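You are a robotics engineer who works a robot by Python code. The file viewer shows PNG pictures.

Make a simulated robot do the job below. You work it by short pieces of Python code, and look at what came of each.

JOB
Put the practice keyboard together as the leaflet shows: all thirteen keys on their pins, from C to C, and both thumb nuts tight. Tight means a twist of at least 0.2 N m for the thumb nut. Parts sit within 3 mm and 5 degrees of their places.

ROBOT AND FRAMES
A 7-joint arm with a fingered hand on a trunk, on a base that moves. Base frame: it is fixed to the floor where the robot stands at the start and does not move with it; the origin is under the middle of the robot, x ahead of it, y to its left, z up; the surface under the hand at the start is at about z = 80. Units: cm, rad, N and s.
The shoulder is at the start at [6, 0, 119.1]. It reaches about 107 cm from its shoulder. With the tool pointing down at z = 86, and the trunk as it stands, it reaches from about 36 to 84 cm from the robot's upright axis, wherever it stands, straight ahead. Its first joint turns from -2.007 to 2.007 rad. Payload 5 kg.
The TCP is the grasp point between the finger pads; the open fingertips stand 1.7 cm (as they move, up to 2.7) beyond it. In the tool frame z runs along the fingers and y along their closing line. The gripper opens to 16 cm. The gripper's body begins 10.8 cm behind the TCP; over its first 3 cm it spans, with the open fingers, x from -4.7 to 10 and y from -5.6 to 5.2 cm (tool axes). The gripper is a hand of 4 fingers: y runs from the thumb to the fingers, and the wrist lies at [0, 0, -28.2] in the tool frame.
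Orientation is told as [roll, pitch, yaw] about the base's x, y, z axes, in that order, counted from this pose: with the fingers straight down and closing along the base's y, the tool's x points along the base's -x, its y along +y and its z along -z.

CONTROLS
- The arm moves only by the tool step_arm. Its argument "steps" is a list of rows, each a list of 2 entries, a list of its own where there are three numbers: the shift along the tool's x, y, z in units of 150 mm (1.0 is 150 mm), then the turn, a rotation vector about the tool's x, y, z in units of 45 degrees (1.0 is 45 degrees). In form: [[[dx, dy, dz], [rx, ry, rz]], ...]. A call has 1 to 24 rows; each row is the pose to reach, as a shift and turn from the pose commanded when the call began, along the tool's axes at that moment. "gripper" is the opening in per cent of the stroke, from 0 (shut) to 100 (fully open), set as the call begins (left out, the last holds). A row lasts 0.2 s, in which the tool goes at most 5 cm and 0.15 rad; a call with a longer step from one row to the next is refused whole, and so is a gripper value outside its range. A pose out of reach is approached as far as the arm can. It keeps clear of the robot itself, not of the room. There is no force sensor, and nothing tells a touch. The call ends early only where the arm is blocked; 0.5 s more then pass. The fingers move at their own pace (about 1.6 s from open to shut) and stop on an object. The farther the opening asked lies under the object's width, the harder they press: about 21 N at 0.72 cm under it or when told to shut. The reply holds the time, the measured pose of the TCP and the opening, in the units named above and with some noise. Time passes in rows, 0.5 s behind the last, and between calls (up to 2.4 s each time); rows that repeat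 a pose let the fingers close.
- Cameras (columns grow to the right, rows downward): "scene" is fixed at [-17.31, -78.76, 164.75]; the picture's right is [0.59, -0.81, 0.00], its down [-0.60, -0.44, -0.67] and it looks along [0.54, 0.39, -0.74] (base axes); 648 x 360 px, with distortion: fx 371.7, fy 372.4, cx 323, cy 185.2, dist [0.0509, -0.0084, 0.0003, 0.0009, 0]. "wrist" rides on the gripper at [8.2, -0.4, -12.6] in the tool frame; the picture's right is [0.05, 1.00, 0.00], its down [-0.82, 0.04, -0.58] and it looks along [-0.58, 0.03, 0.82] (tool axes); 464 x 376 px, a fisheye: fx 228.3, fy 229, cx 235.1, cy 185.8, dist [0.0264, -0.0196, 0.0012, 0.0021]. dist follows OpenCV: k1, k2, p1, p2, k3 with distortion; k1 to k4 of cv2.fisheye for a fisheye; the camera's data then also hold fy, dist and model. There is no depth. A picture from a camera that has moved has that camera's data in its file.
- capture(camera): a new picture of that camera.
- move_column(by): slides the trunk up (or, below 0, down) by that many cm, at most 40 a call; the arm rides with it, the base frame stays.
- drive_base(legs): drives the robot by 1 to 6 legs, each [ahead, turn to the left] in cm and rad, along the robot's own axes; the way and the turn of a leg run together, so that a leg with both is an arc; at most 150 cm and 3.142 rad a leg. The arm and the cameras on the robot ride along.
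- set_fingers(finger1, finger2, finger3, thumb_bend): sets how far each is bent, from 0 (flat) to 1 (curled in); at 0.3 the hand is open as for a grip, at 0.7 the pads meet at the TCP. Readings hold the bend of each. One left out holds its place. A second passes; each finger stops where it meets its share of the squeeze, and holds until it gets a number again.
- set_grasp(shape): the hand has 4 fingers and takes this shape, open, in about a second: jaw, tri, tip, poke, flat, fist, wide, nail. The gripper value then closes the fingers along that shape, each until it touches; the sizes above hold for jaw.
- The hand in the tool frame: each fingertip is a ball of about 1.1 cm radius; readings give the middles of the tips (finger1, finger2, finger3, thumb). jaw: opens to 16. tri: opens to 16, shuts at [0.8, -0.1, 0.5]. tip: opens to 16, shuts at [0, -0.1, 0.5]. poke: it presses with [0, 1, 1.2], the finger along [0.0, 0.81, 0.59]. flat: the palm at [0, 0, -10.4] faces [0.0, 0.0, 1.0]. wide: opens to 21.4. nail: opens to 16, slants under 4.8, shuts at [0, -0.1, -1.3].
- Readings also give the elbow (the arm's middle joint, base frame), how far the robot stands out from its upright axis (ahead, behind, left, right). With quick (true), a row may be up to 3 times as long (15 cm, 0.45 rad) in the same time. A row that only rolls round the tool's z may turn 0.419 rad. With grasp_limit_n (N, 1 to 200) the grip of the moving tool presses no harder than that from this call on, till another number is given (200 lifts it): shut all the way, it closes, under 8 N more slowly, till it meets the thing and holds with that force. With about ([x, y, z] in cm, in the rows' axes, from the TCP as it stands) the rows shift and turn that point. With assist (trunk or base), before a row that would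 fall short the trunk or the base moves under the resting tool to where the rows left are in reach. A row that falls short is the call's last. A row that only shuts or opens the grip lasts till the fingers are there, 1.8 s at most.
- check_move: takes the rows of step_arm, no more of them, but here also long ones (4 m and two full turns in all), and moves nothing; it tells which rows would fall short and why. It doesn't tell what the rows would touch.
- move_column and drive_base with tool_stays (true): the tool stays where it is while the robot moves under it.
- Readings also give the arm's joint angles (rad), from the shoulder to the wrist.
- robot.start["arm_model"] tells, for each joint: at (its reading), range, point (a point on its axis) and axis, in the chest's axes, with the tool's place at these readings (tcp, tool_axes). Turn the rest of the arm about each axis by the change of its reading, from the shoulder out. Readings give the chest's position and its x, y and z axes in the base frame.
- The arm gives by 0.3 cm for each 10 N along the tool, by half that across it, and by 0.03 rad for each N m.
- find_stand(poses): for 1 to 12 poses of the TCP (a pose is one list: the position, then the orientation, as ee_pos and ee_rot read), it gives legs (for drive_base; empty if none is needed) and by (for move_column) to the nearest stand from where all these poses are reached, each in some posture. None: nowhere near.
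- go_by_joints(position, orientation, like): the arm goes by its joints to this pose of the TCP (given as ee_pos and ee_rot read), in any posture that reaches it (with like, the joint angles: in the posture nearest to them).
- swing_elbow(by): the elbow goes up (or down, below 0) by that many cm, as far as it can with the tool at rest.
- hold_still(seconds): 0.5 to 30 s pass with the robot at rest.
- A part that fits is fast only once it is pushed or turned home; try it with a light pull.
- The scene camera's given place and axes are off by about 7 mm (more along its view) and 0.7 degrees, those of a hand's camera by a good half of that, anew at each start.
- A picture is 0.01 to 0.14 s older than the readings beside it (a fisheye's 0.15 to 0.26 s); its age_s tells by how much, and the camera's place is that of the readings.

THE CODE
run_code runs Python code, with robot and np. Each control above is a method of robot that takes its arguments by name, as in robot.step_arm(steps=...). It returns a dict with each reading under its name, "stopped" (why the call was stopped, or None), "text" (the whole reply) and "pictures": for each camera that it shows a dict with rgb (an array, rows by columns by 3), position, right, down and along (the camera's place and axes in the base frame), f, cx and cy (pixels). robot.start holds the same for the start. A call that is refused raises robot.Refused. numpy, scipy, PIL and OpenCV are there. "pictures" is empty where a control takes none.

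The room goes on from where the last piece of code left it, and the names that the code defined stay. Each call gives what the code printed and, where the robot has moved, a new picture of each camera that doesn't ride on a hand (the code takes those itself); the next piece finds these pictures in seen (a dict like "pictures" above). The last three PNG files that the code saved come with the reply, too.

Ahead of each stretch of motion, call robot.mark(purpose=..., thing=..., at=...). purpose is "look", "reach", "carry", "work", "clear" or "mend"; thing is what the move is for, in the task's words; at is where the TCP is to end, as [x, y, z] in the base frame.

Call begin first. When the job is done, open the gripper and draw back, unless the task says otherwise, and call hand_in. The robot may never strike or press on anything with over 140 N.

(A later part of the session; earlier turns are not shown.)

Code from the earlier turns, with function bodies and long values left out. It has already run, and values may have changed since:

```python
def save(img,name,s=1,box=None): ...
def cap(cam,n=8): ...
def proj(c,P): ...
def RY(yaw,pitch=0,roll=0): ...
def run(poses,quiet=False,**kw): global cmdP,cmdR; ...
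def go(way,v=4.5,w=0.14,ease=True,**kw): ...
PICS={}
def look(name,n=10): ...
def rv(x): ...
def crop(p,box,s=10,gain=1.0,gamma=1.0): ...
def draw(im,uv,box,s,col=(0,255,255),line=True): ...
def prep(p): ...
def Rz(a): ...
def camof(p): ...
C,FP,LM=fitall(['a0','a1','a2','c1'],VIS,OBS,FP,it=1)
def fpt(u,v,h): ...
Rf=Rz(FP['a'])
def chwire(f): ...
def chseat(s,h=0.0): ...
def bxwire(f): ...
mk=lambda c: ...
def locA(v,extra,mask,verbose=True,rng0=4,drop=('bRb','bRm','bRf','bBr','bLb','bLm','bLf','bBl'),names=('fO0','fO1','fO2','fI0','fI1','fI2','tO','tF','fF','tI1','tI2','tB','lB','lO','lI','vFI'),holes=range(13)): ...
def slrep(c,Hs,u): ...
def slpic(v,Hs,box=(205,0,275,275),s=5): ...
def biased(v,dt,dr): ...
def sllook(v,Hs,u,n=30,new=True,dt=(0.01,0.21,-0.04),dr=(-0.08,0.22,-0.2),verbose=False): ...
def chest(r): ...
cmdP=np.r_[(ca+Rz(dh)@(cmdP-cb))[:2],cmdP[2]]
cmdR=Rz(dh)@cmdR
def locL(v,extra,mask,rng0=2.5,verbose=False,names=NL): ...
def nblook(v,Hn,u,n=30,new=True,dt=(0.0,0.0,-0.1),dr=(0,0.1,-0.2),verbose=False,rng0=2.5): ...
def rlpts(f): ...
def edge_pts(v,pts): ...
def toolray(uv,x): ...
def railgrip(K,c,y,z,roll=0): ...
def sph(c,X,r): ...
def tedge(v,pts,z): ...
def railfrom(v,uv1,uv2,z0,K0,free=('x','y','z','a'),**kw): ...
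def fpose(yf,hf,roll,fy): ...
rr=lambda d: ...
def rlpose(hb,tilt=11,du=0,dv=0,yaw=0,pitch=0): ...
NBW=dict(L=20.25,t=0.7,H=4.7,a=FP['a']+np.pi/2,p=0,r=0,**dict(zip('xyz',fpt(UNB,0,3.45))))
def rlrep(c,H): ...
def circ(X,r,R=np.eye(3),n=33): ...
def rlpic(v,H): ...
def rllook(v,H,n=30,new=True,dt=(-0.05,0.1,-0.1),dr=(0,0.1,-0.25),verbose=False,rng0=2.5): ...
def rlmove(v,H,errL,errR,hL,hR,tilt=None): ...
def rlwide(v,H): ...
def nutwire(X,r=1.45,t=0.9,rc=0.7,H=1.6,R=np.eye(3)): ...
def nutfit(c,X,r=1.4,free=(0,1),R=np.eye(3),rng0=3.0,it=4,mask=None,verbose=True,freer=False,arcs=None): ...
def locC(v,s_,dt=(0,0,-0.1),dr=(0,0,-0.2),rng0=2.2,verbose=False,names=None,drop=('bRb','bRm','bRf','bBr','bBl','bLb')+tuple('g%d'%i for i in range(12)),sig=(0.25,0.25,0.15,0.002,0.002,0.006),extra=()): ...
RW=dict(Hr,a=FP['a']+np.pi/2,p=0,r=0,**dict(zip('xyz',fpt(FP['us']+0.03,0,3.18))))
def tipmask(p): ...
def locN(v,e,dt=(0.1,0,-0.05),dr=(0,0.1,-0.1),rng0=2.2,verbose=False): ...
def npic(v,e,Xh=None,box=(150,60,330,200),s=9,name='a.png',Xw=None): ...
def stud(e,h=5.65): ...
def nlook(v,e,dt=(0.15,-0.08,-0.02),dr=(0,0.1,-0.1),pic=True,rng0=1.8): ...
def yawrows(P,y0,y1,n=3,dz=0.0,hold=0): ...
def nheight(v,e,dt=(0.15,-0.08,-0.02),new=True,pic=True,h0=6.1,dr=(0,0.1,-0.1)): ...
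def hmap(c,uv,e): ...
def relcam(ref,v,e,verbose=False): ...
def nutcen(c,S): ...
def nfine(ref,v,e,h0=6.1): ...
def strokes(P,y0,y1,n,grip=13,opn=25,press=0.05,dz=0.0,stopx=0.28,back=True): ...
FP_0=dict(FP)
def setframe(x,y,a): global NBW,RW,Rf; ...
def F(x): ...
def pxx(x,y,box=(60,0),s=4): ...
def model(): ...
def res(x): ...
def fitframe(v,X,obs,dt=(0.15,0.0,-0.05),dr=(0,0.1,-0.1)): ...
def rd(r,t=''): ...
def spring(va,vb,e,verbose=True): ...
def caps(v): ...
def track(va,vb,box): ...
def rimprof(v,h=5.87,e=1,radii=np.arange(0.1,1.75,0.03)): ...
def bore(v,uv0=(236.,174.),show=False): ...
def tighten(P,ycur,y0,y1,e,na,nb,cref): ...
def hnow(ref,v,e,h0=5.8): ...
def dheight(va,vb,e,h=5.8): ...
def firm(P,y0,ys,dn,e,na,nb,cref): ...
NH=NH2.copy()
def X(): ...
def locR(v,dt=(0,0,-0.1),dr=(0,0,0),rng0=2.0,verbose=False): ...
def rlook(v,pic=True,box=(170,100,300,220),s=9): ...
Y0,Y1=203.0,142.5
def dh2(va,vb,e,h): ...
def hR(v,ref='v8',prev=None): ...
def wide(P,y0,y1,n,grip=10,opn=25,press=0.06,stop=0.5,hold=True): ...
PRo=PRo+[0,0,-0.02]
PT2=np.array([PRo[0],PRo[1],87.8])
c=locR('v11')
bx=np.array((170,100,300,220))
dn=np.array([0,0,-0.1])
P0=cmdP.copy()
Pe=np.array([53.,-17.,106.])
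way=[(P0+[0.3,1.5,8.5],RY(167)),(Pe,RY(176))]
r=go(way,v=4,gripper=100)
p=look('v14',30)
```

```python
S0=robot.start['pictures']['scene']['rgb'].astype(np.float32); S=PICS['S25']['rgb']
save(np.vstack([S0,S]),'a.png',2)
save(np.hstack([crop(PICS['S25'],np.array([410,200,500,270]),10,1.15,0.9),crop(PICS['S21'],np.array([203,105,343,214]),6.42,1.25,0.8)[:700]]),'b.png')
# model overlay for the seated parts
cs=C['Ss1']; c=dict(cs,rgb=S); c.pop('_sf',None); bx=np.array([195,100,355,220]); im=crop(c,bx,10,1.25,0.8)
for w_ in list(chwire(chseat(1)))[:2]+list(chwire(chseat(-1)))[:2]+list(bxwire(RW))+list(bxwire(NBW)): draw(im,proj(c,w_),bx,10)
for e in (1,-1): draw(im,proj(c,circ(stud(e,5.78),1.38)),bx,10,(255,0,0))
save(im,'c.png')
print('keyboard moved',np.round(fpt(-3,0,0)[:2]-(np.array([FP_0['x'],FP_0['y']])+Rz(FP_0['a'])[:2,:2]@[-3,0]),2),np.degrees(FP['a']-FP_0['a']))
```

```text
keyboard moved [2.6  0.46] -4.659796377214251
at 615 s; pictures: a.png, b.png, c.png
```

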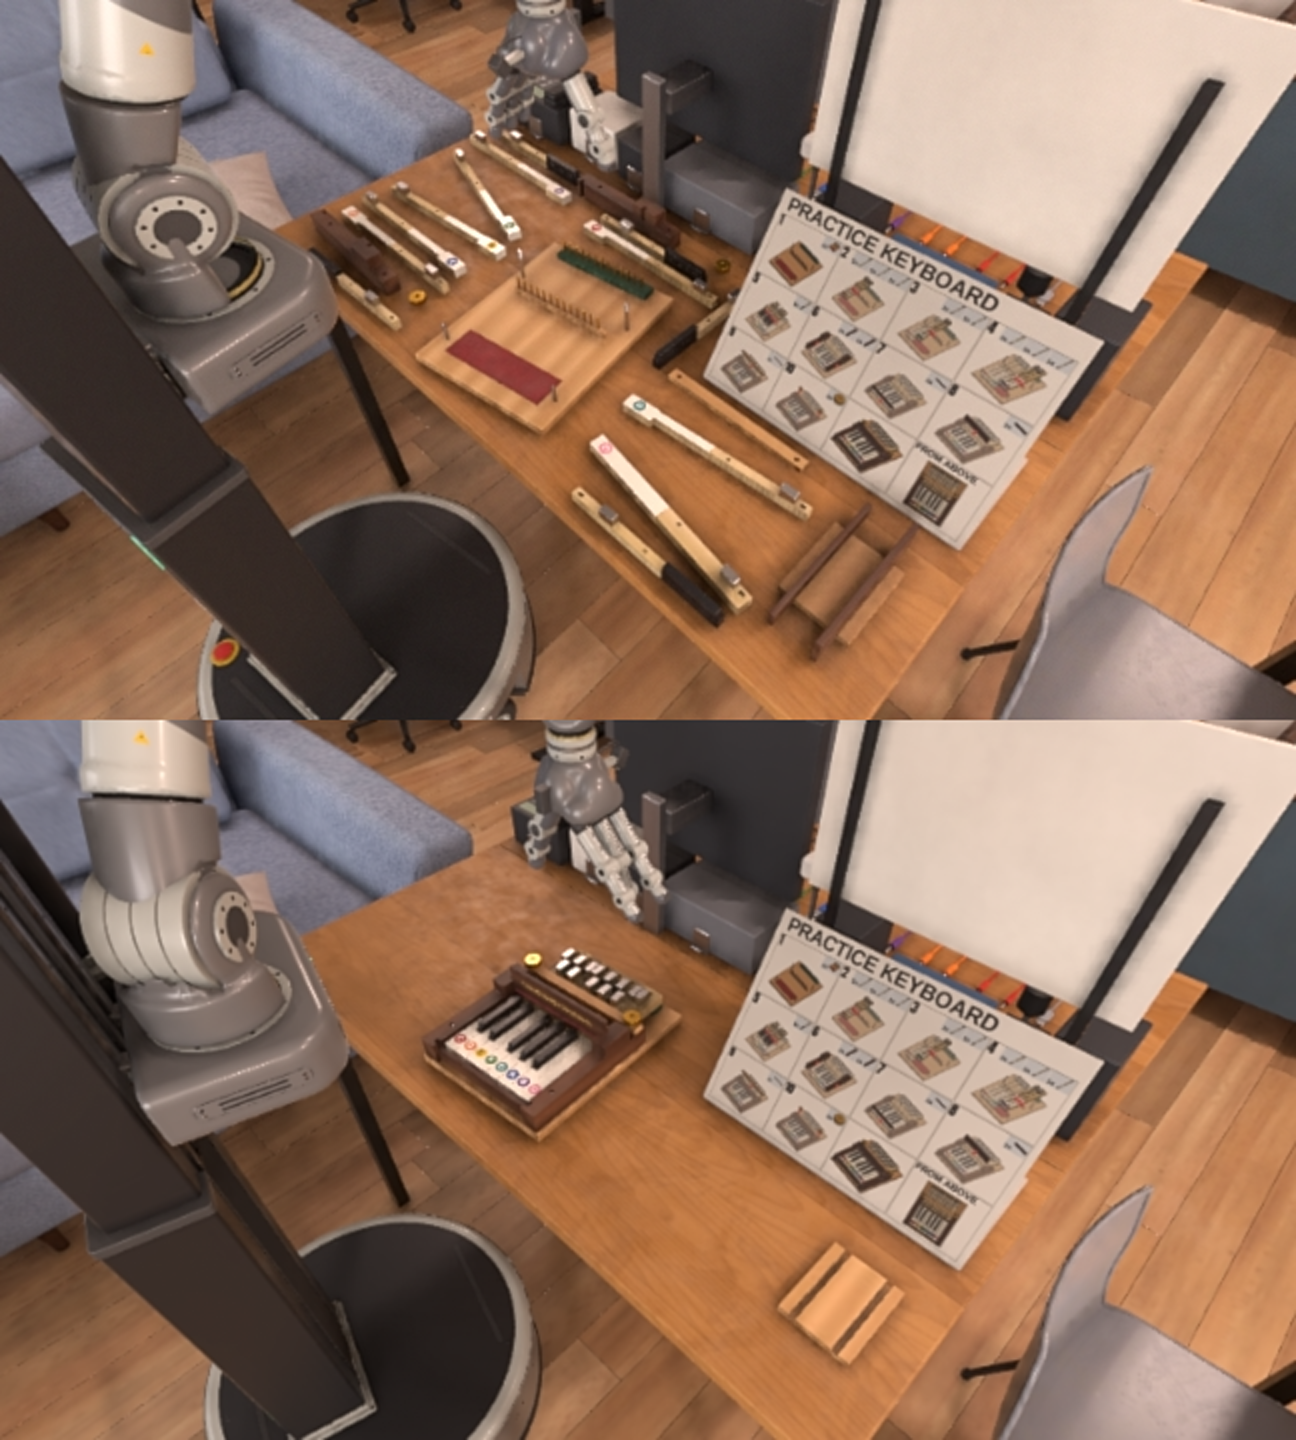

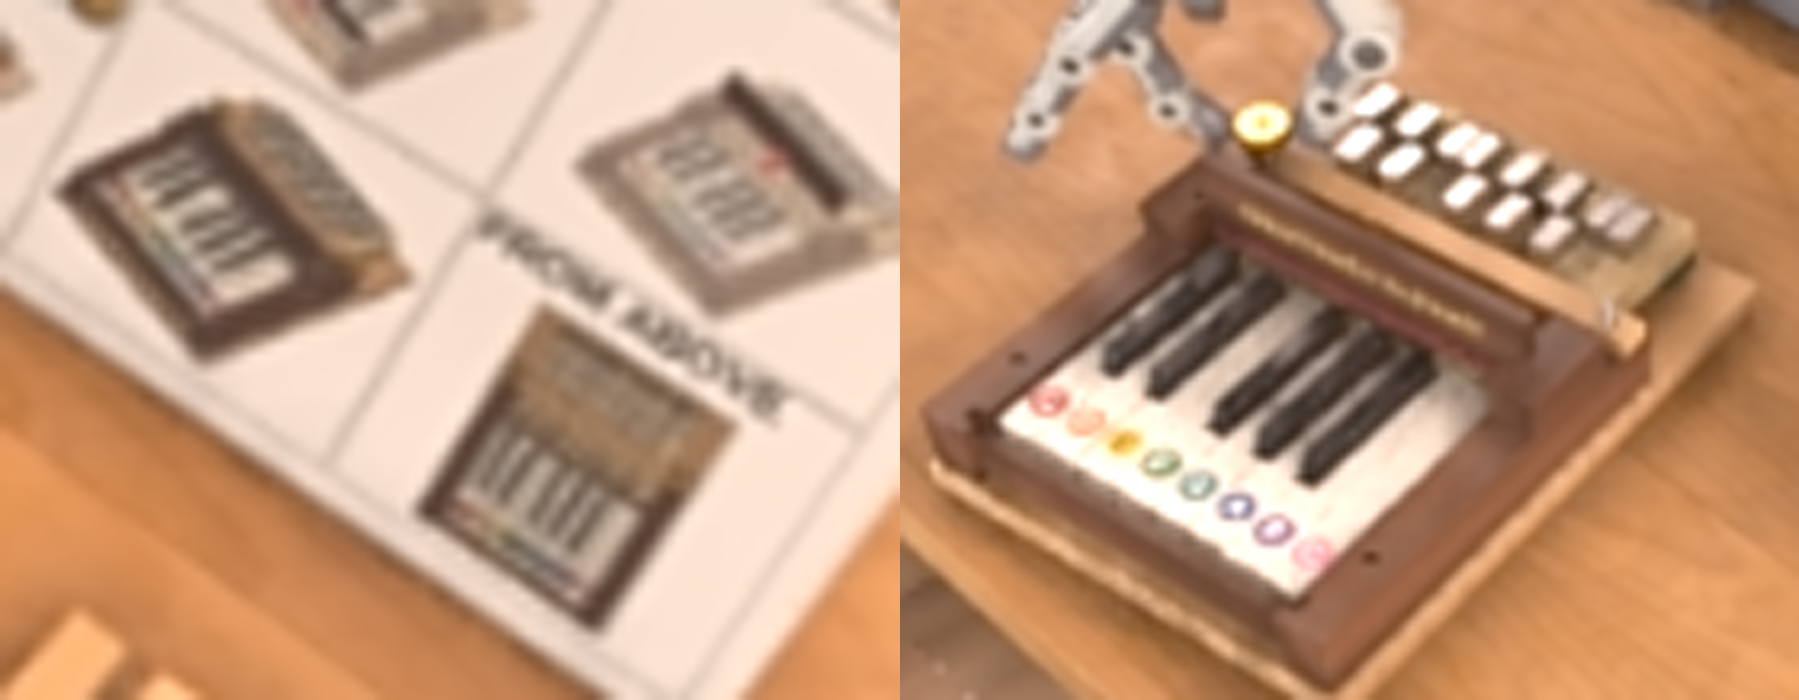

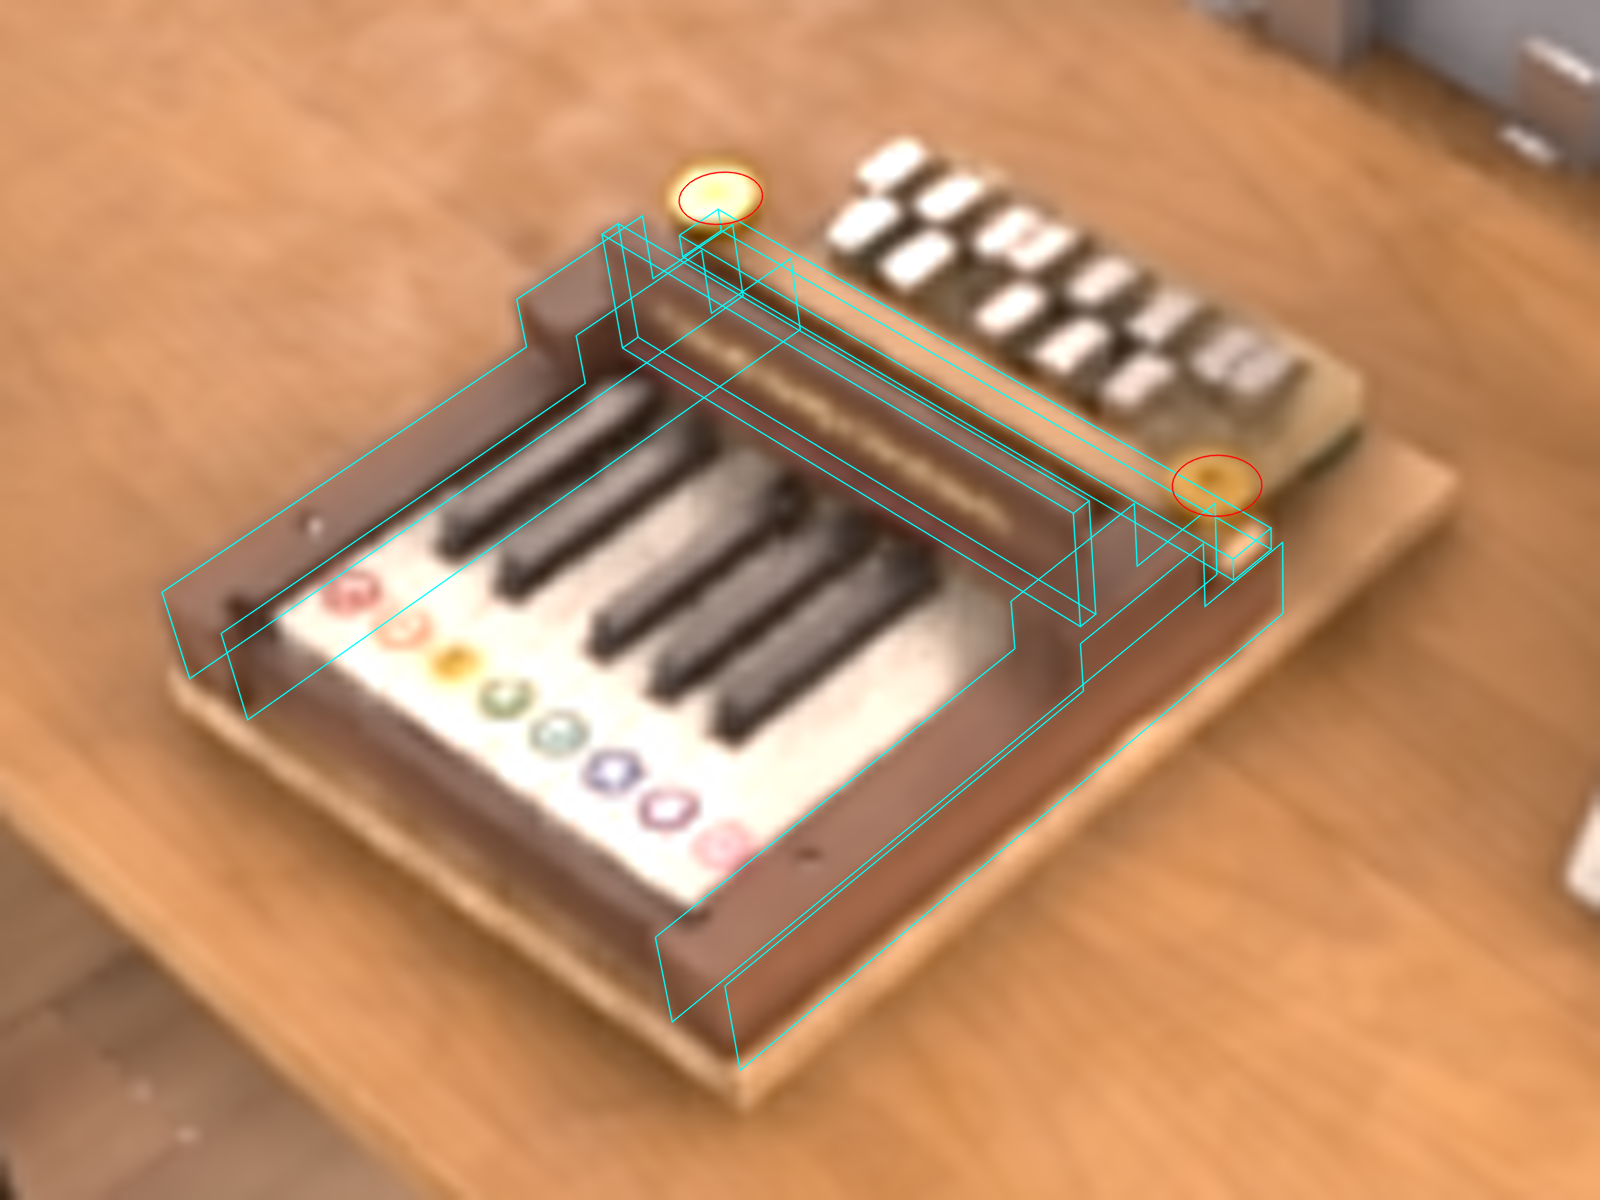

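Request:
hand_in()

```text
Handed in.
```

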